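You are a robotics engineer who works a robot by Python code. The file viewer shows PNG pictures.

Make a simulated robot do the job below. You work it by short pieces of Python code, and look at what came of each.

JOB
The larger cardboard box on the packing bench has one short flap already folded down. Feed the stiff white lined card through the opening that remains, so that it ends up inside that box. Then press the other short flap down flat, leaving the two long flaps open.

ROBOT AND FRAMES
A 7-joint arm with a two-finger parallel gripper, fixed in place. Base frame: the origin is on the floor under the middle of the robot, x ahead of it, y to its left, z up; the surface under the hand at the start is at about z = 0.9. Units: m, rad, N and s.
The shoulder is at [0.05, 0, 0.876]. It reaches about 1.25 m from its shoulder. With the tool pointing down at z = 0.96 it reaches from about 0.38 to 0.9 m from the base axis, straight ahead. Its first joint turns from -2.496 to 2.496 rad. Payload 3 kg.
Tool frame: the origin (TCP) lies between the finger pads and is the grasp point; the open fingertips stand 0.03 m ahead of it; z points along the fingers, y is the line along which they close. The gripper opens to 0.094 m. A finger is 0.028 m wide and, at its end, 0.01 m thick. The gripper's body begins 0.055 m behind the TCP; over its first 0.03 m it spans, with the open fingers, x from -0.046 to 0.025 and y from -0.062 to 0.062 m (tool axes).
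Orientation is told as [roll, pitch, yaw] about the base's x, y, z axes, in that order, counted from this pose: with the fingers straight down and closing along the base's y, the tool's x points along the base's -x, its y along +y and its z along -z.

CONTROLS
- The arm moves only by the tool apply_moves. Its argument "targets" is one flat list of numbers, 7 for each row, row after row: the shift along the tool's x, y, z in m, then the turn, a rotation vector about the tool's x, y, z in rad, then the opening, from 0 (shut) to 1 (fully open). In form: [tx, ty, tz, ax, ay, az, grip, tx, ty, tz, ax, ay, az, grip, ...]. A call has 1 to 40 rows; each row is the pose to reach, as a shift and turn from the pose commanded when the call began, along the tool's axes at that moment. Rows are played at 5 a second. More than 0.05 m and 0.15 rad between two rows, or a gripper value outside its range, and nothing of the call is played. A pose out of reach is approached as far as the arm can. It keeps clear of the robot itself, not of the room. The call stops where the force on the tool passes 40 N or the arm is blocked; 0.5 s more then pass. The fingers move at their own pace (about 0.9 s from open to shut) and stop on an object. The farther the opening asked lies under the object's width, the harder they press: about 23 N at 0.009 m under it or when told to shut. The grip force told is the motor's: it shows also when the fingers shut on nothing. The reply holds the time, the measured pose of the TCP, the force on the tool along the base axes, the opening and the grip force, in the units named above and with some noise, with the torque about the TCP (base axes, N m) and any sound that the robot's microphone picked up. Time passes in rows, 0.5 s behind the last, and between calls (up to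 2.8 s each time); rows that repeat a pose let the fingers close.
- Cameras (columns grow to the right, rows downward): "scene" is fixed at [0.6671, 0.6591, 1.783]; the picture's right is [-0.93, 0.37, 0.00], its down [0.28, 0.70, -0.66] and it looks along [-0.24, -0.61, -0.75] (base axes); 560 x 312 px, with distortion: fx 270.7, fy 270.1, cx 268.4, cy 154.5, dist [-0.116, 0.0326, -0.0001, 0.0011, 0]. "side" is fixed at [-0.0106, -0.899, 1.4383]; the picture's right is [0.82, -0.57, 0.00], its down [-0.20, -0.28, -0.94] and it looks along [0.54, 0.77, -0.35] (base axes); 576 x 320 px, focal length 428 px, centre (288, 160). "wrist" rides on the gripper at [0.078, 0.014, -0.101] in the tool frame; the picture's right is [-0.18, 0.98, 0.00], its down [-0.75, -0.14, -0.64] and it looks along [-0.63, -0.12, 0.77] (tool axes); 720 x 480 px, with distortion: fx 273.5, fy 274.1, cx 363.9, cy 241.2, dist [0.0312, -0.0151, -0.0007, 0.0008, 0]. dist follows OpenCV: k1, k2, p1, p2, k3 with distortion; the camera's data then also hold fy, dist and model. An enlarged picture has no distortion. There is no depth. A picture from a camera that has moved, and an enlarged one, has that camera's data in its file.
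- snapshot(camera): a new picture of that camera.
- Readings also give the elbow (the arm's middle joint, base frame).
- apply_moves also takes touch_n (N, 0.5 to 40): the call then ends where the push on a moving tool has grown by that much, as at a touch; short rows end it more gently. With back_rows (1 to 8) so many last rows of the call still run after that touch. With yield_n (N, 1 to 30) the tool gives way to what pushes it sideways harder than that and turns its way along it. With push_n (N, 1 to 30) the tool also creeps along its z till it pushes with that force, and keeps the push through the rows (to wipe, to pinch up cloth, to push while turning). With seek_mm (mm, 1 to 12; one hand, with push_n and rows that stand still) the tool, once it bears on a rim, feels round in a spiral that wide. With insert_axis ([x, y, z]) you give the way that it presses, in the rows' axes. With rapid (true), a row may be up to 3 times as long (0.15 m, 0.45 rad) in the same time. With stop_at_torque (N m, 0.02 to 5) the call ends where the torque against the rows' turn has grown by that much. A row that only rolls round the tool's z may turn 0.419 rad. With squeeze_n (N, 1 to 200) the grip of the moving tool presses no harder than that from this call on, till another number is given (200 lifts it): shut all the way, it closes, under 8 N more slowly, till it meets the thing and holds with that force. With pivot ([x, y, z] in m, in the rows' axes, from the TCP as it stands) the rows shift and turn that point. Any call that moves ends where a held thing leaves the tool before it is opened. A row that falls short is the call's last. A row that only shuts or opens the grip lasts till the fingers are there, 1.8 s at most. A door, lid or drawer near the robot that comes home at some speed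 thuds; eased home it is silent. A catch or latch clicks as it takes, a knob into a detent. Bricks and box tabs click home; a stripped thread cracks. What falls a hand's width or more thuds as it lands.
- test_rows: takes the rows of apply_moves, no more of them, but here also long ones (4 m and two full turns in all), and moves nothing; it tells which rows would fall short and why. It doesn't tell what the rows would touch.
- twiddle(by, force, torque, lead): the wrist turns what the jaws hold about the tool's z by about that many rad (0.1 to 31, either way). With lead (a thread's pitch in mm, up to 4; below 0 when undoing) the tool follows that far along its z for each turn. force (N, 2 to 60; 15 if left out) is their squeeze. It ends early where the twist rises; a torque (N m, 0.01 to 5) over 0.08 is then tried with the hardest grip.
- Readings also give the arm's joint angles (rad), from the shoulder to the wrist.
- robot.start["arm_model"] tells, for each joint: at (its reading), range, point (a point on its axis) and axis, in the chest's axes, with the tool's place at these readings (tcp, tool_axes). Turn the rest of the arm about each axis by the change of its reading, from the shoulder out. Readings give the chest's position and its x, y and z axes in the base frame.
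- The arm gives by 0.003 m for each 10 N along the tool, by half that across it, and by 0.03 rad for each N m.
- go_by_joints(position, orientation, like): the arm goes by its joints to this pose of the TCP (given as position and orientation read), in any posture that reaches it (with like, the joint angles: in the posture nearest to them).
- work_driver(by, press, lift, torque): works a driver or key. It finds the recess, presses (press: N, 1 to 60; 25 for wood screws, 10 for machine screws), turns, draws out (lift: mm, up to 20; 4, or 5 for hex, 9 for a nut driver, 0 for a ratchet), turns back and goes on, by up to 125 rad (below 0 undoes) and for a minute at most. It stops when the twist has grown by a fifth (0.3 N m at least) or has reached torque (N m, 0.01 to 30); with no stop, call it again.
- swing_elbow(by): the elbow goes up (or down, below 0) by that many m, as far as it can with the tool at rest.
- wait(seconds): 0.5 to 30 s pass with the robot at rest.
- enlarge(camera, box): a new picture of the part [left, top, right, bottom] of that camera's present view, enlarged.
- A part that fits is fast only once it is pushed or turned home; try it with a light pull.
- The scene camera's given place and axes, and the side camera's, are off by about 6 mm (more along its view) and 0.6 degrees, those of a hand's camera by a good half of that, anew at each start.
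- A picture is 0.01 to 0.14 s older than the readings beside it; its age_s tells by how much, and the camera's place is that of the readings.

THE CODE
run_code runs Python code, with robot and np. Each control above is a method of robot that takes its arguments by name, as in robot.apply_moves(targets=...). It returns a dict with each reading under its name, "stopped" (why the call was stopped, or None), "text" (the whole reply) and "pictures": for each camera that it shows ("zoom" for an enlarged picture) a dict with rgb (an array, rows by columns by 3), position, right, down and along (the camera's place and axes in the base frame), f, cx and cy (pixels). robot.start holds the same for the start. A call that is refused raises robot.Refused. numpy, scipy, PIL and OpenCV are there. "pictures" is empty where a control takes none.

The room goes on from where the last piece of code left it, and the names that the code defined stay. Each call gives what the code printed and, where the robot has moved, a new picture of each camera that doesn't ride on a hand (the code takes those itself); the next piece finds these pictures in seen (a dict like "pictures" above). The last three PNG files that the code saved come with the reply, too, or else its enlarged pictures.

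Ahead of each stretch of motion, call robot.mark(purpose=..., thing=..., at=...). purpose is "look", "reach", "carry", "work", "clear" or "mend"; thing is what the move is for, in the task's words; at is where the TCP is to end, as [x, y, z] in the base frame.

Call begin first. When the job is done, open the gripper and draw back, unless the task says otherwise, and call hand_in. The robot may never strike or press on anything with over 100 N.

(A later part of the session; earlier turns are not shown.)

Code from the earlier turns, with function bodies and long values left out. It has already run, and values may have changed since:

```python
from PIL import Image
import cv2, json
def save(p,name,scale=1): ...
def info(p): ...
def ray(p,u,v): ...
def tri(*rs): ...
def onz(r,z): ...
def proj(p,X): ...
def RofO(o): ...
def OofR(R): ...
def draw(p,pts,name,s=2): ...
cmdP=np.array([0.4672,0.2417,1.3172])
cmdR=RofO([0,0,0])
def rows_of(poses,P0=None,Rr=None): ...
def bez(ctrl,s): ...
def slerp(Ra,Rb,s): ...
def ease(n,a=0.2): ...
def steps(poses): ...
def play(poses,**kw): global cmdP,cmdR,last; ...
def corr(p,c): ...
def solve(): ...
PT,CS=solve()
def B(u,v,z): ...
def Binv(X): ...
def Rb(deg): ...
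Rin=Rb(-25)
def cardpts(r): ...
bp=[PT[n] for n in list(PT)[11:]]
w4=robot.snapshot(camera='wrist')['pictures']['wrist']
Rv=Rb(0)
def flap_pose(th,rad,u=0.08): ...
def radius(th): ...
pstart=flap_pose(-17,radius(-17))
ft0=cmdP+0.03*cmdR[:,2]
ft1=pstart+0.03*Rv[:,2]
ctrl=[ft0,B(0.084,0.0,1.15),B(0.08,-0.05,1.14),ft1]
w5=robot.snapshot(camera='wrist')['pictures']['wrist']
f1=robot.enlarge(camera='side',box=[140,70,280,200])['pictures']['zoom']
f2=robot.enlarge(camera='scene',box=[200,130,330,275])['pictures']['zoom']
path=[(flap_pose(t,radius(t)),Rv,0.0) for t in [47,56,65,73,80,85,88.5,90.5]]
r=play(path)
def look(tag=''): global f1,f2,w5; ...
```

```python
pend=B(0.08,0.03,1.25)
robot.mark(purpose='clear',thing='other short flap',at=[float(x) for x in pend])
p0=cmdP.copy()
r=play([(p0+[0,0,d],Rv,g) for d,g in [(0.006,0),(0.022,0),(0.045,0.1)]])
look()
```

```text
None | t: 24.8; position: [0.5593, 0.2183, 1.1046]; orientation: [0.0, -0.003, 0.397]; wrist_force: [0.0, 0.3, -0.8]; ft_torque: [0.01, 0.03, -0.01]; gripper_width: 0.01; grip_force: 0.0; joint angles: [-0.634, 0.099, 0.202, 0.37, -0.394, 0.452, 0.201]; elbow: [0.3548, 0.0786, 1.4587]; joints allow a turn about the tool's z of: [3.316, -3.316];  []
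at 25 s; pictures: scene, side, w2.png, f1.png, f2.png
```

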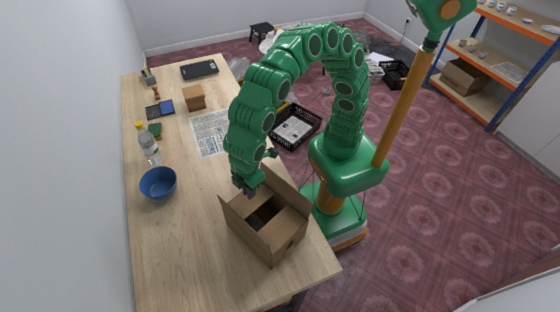

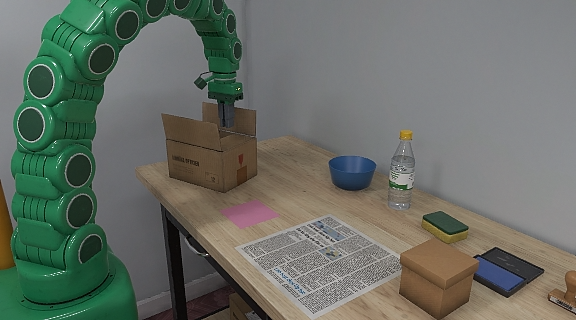

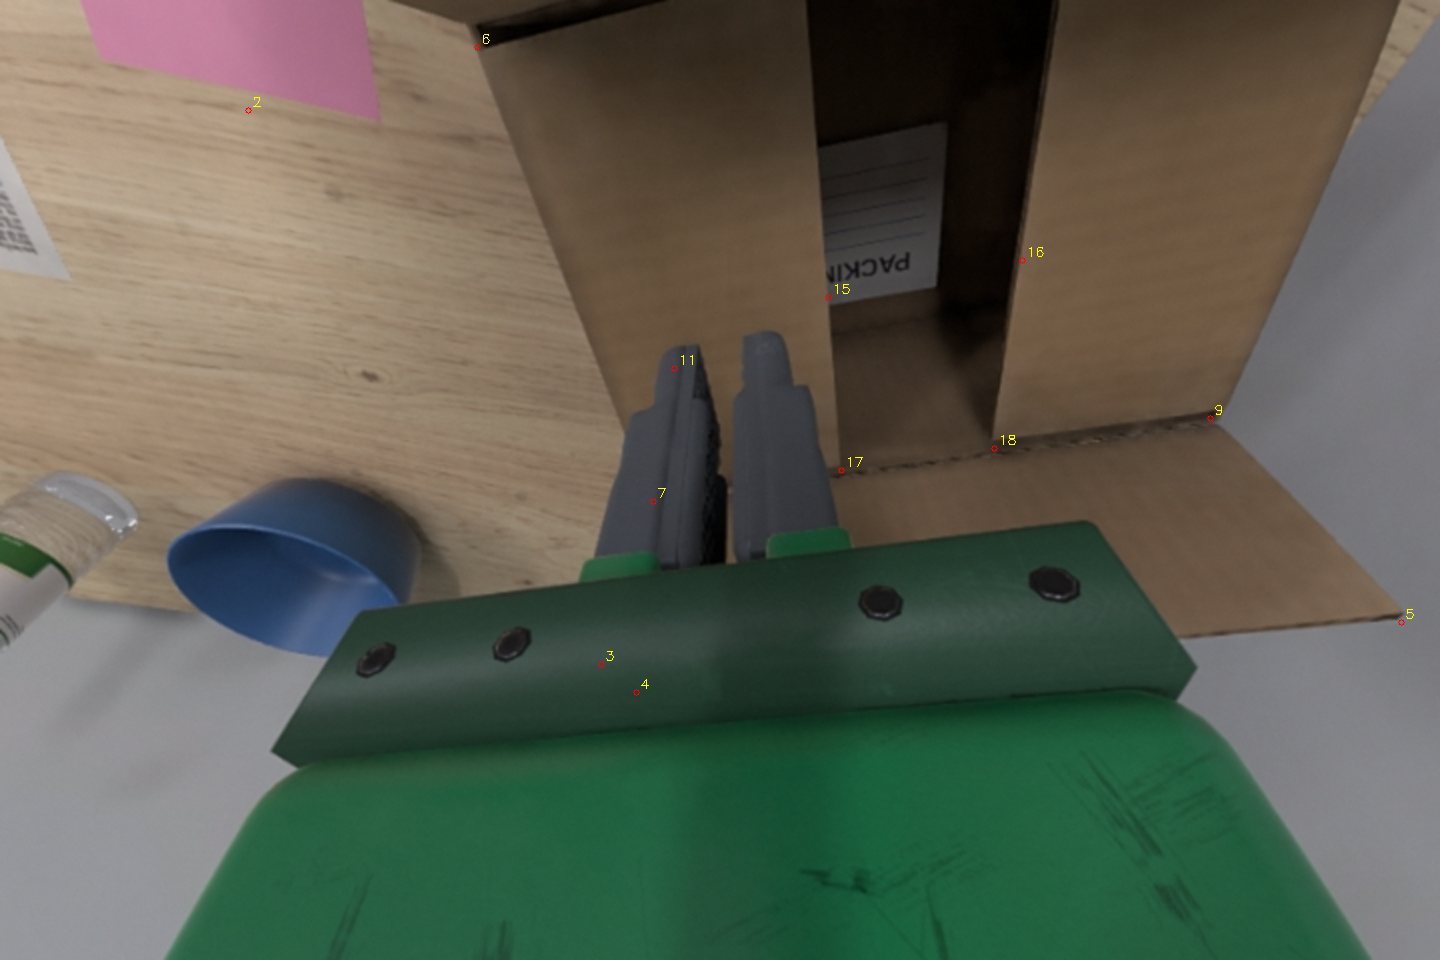

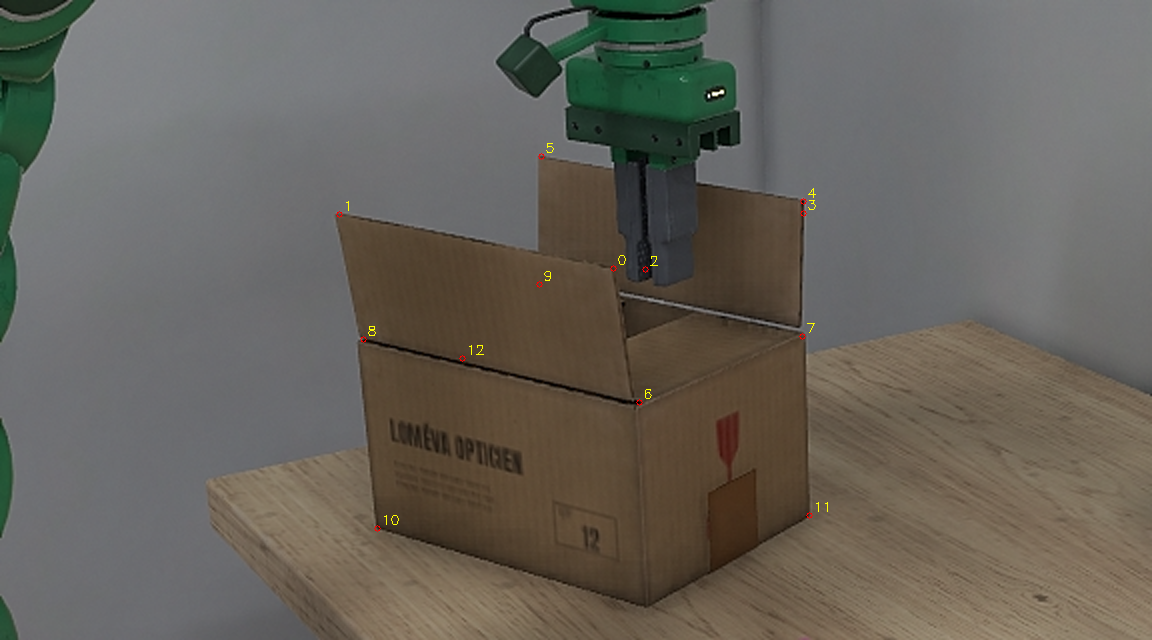

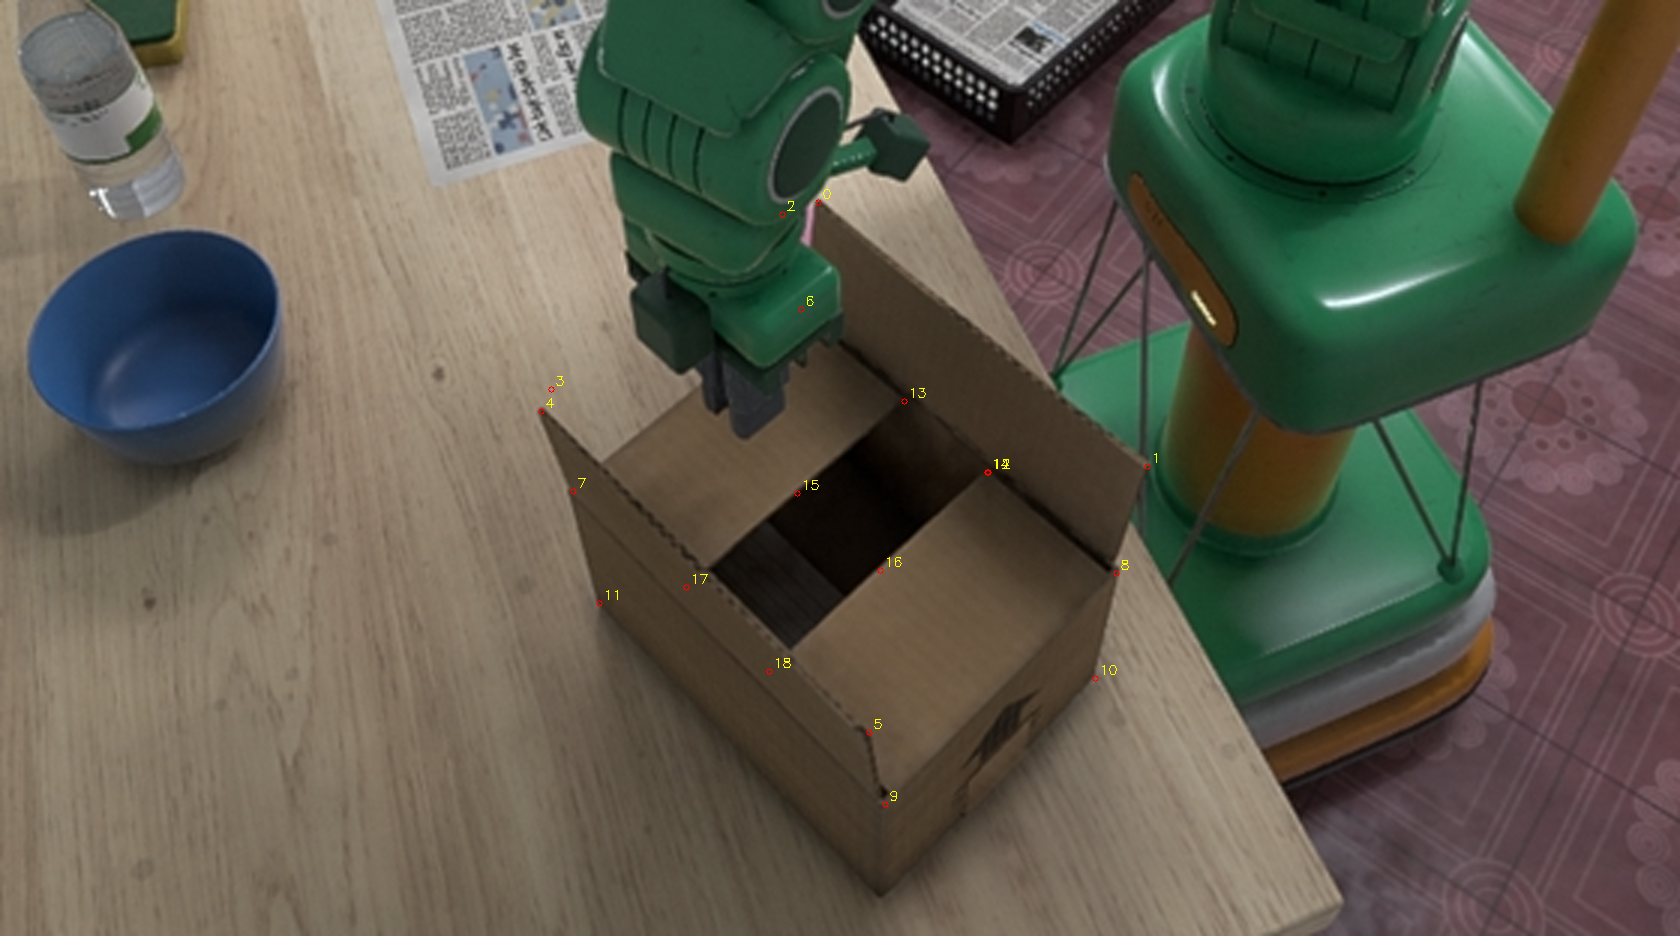

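```python
g0=robot.enlarge(camera='side',box=[190,110,286,164])['pictures']['zoom']
pend=B(0.07,0.03,1.28)
robot.mark(purpose='clear',thing='other short flap',at=[float(x) for x in pend])
p0=cmdP.copy()
r=play([(p0+(pend-p0)*s,Rv,min(1.0,0.1+1.1*s)) for s in ease(6,0.25)])
g1=robot.enlarge(camera='side',box=[190,110,286,164])['pictures']['zoom']
g2=robot.enlarge(camera='scene',box=[200,130,330,275])['pictures']['zoom']
w6=robot.snapshot(camera='wrist')['pictures']['wrist']
Image.fromarray(np.vstack([g0['rgb'],g1['rgb']])).resize((1152,1280),Image.LANCZOS).save('g01.png');save(g2,'g2.png',2);save(w6,'w6.png',2)
```

```text
None | t: 26.5; position: [0.5543, 0.1972, 1.2811]; orientation: [-0.002, -0.003, 0.395]; wrist_force: [-0.6, 0.0, 0.7]; ft_torque: [0.0, 0.0, -0.03]; gripper_width: 0.0943; grip_force: 0.0; joint angles: [-0.724, 0.094, 0.185, 0.227, -0.379, 0.635, 0.091]; elbow: [0.3172, 0.0705, 1.5142]; joints allow a turn about the tool's z of: [3.142, -3.142];  []
at 26 s; pictures: scene, side, g01.png, g2.png, w6.png
```

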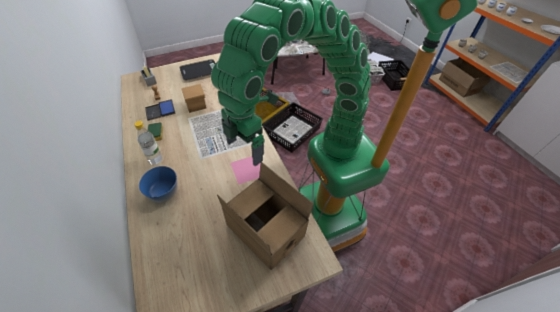

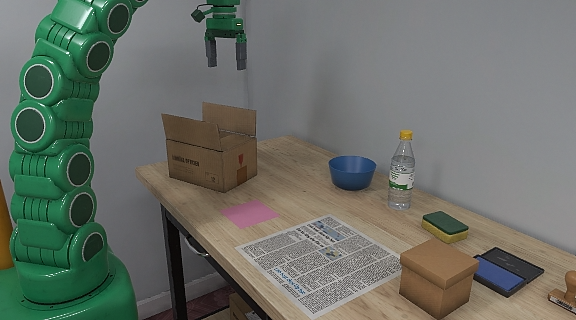

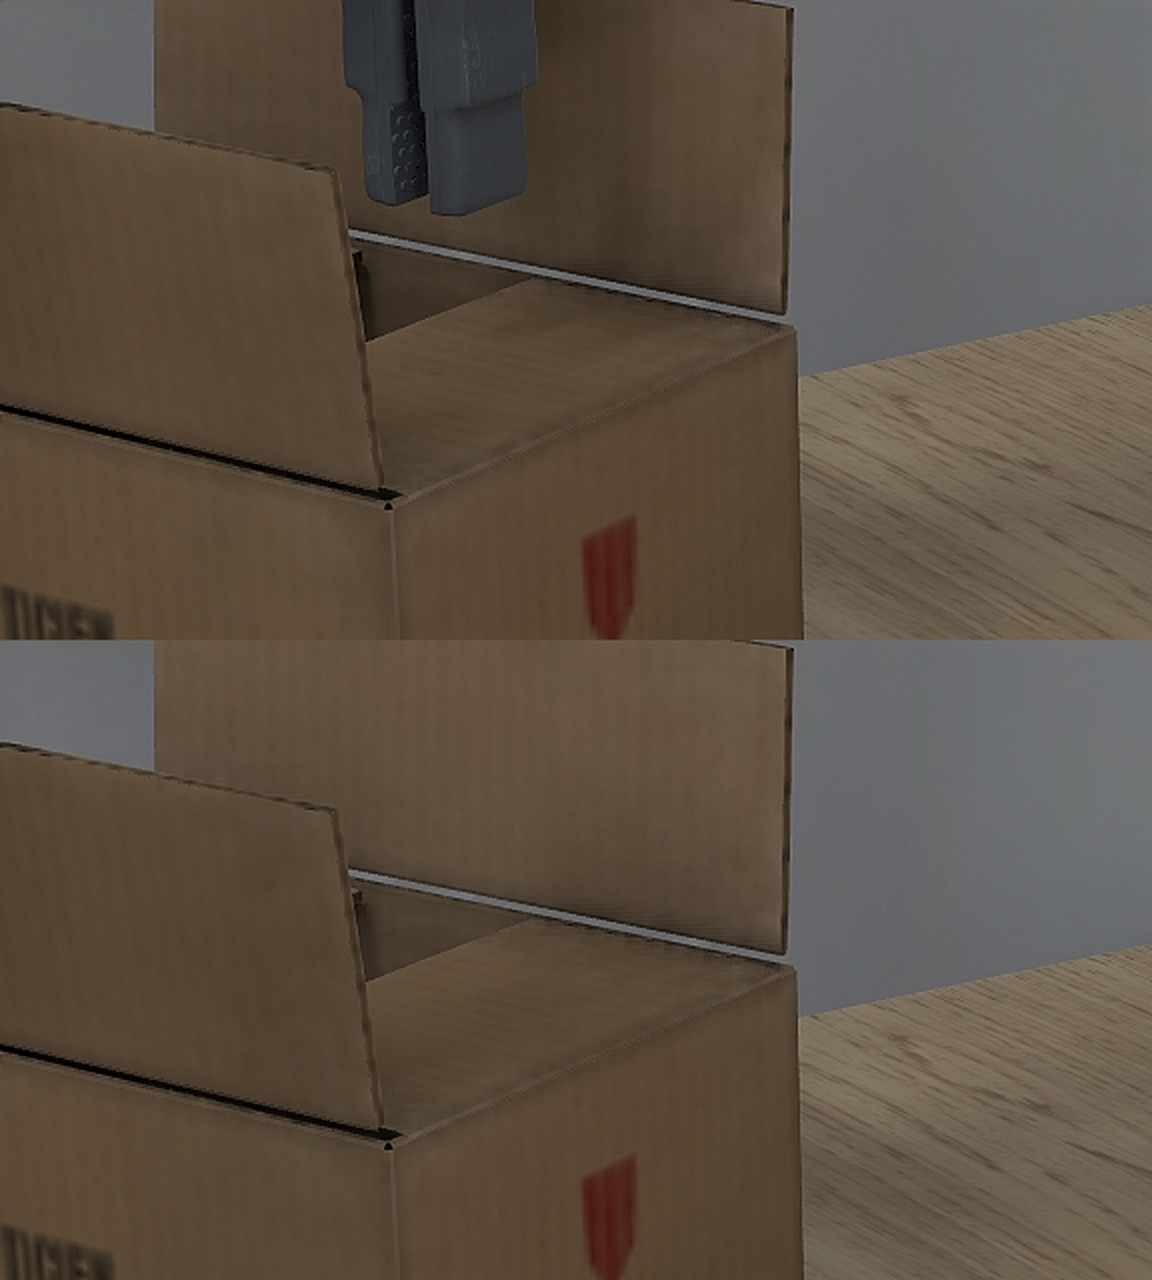

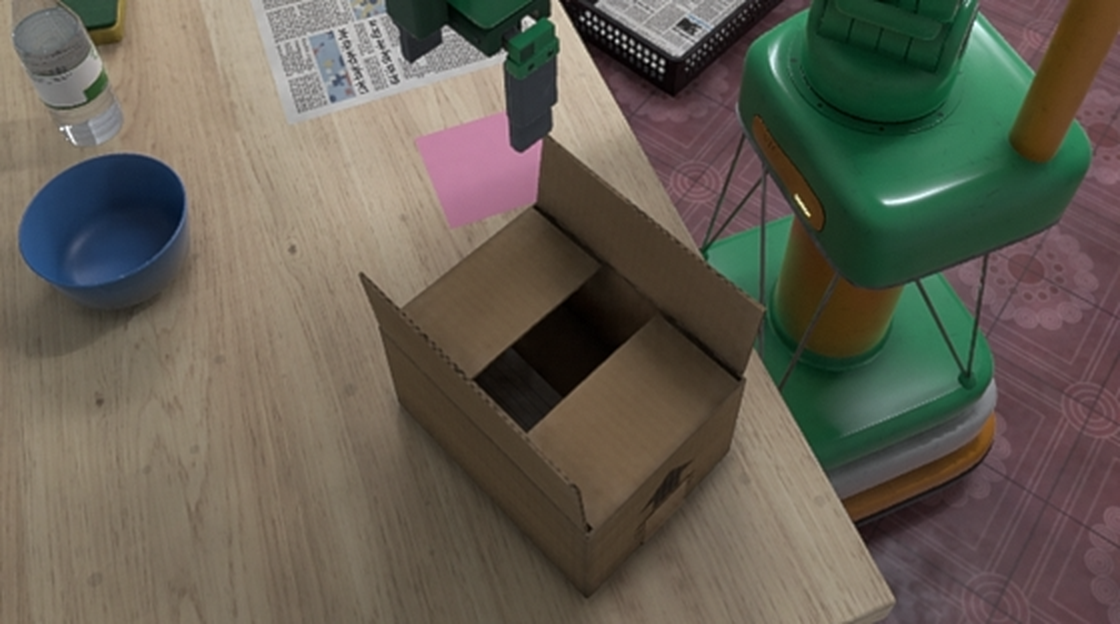

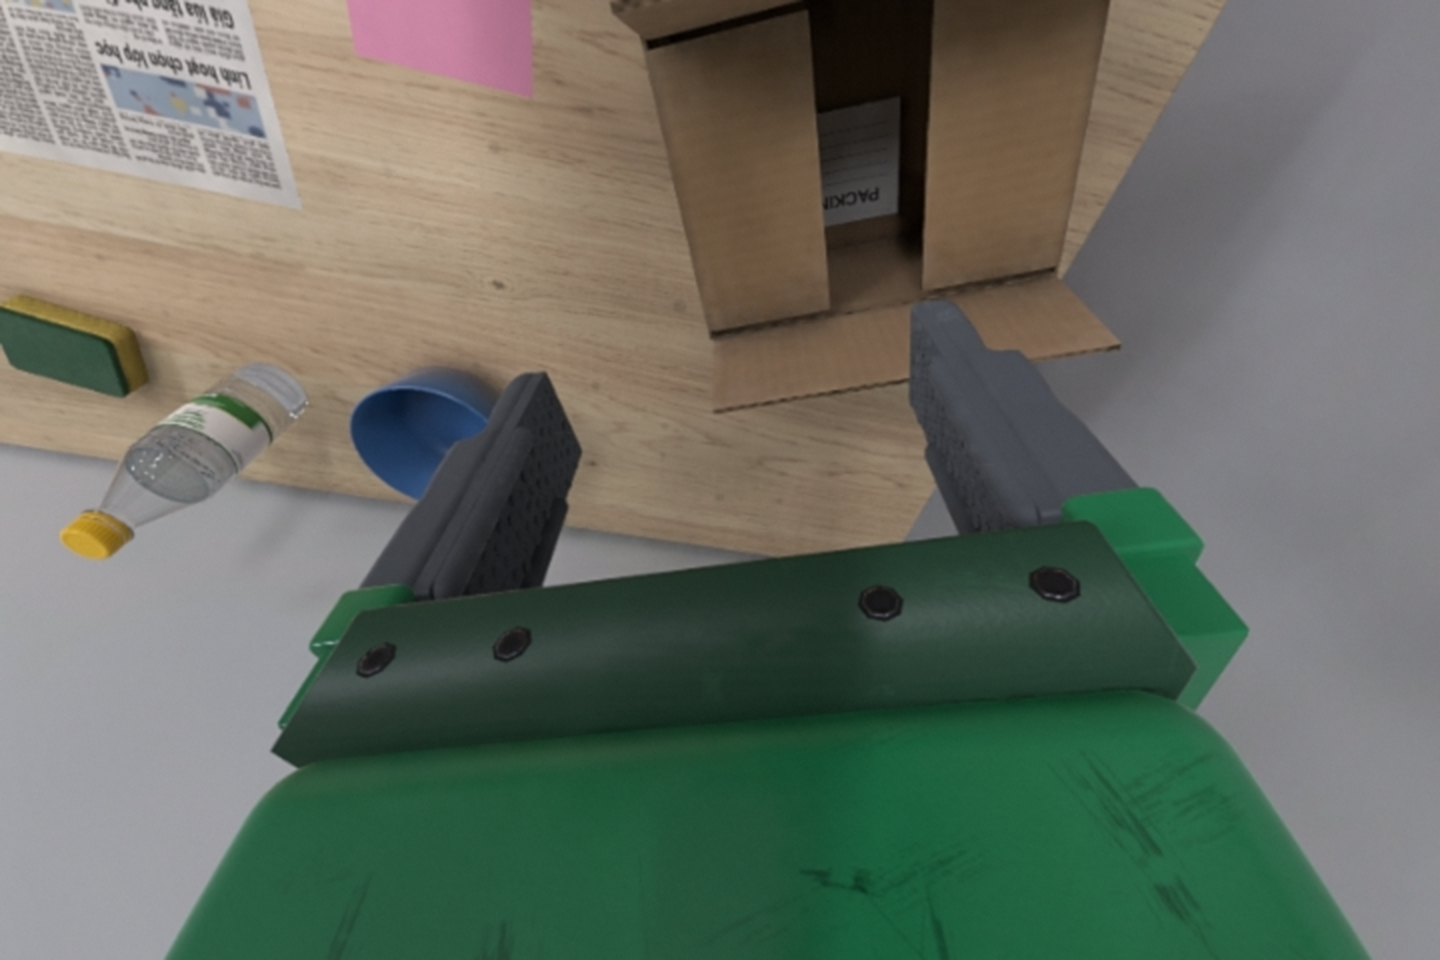

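```python
def edge(p):
    g=cv2.GaussianBlur(p['rgb'].astype(float).mean(2),(0,0),0.8);o=[]
    for x in range(192,240):
        y0=int(round(171.5+(x-183.5)*(138.5-171.5)/(267.5-183.5)))
        d=np.diff(g[y0-6:y0+6,x]);d=np.clip(d-0.3*d.max(),0,None)
        o.append(y0-6+(d*np.arange(len(d))).sum()/d.sum())
    return np.mean(o)
print(edge(g0),edge(g1),'mm per px',1300/g1['f'])
if abs(edge(g0)-edge(g1))>0.25:
    print(robot.wait(seconds=3)['t'])
    g3=robot.enlarge(camera='side',box=[190,110,286,164])['pictures']['zoom']
    print(edge(g3));save(g3,'g3.png',2)
```

```text
157.26415791097727 157.26358113647402 mm per px 0.5123758473908245
at 26 s; pictures: none, as the robot has not moved
```

Request:
hand_in()

```text
Handed in.
```

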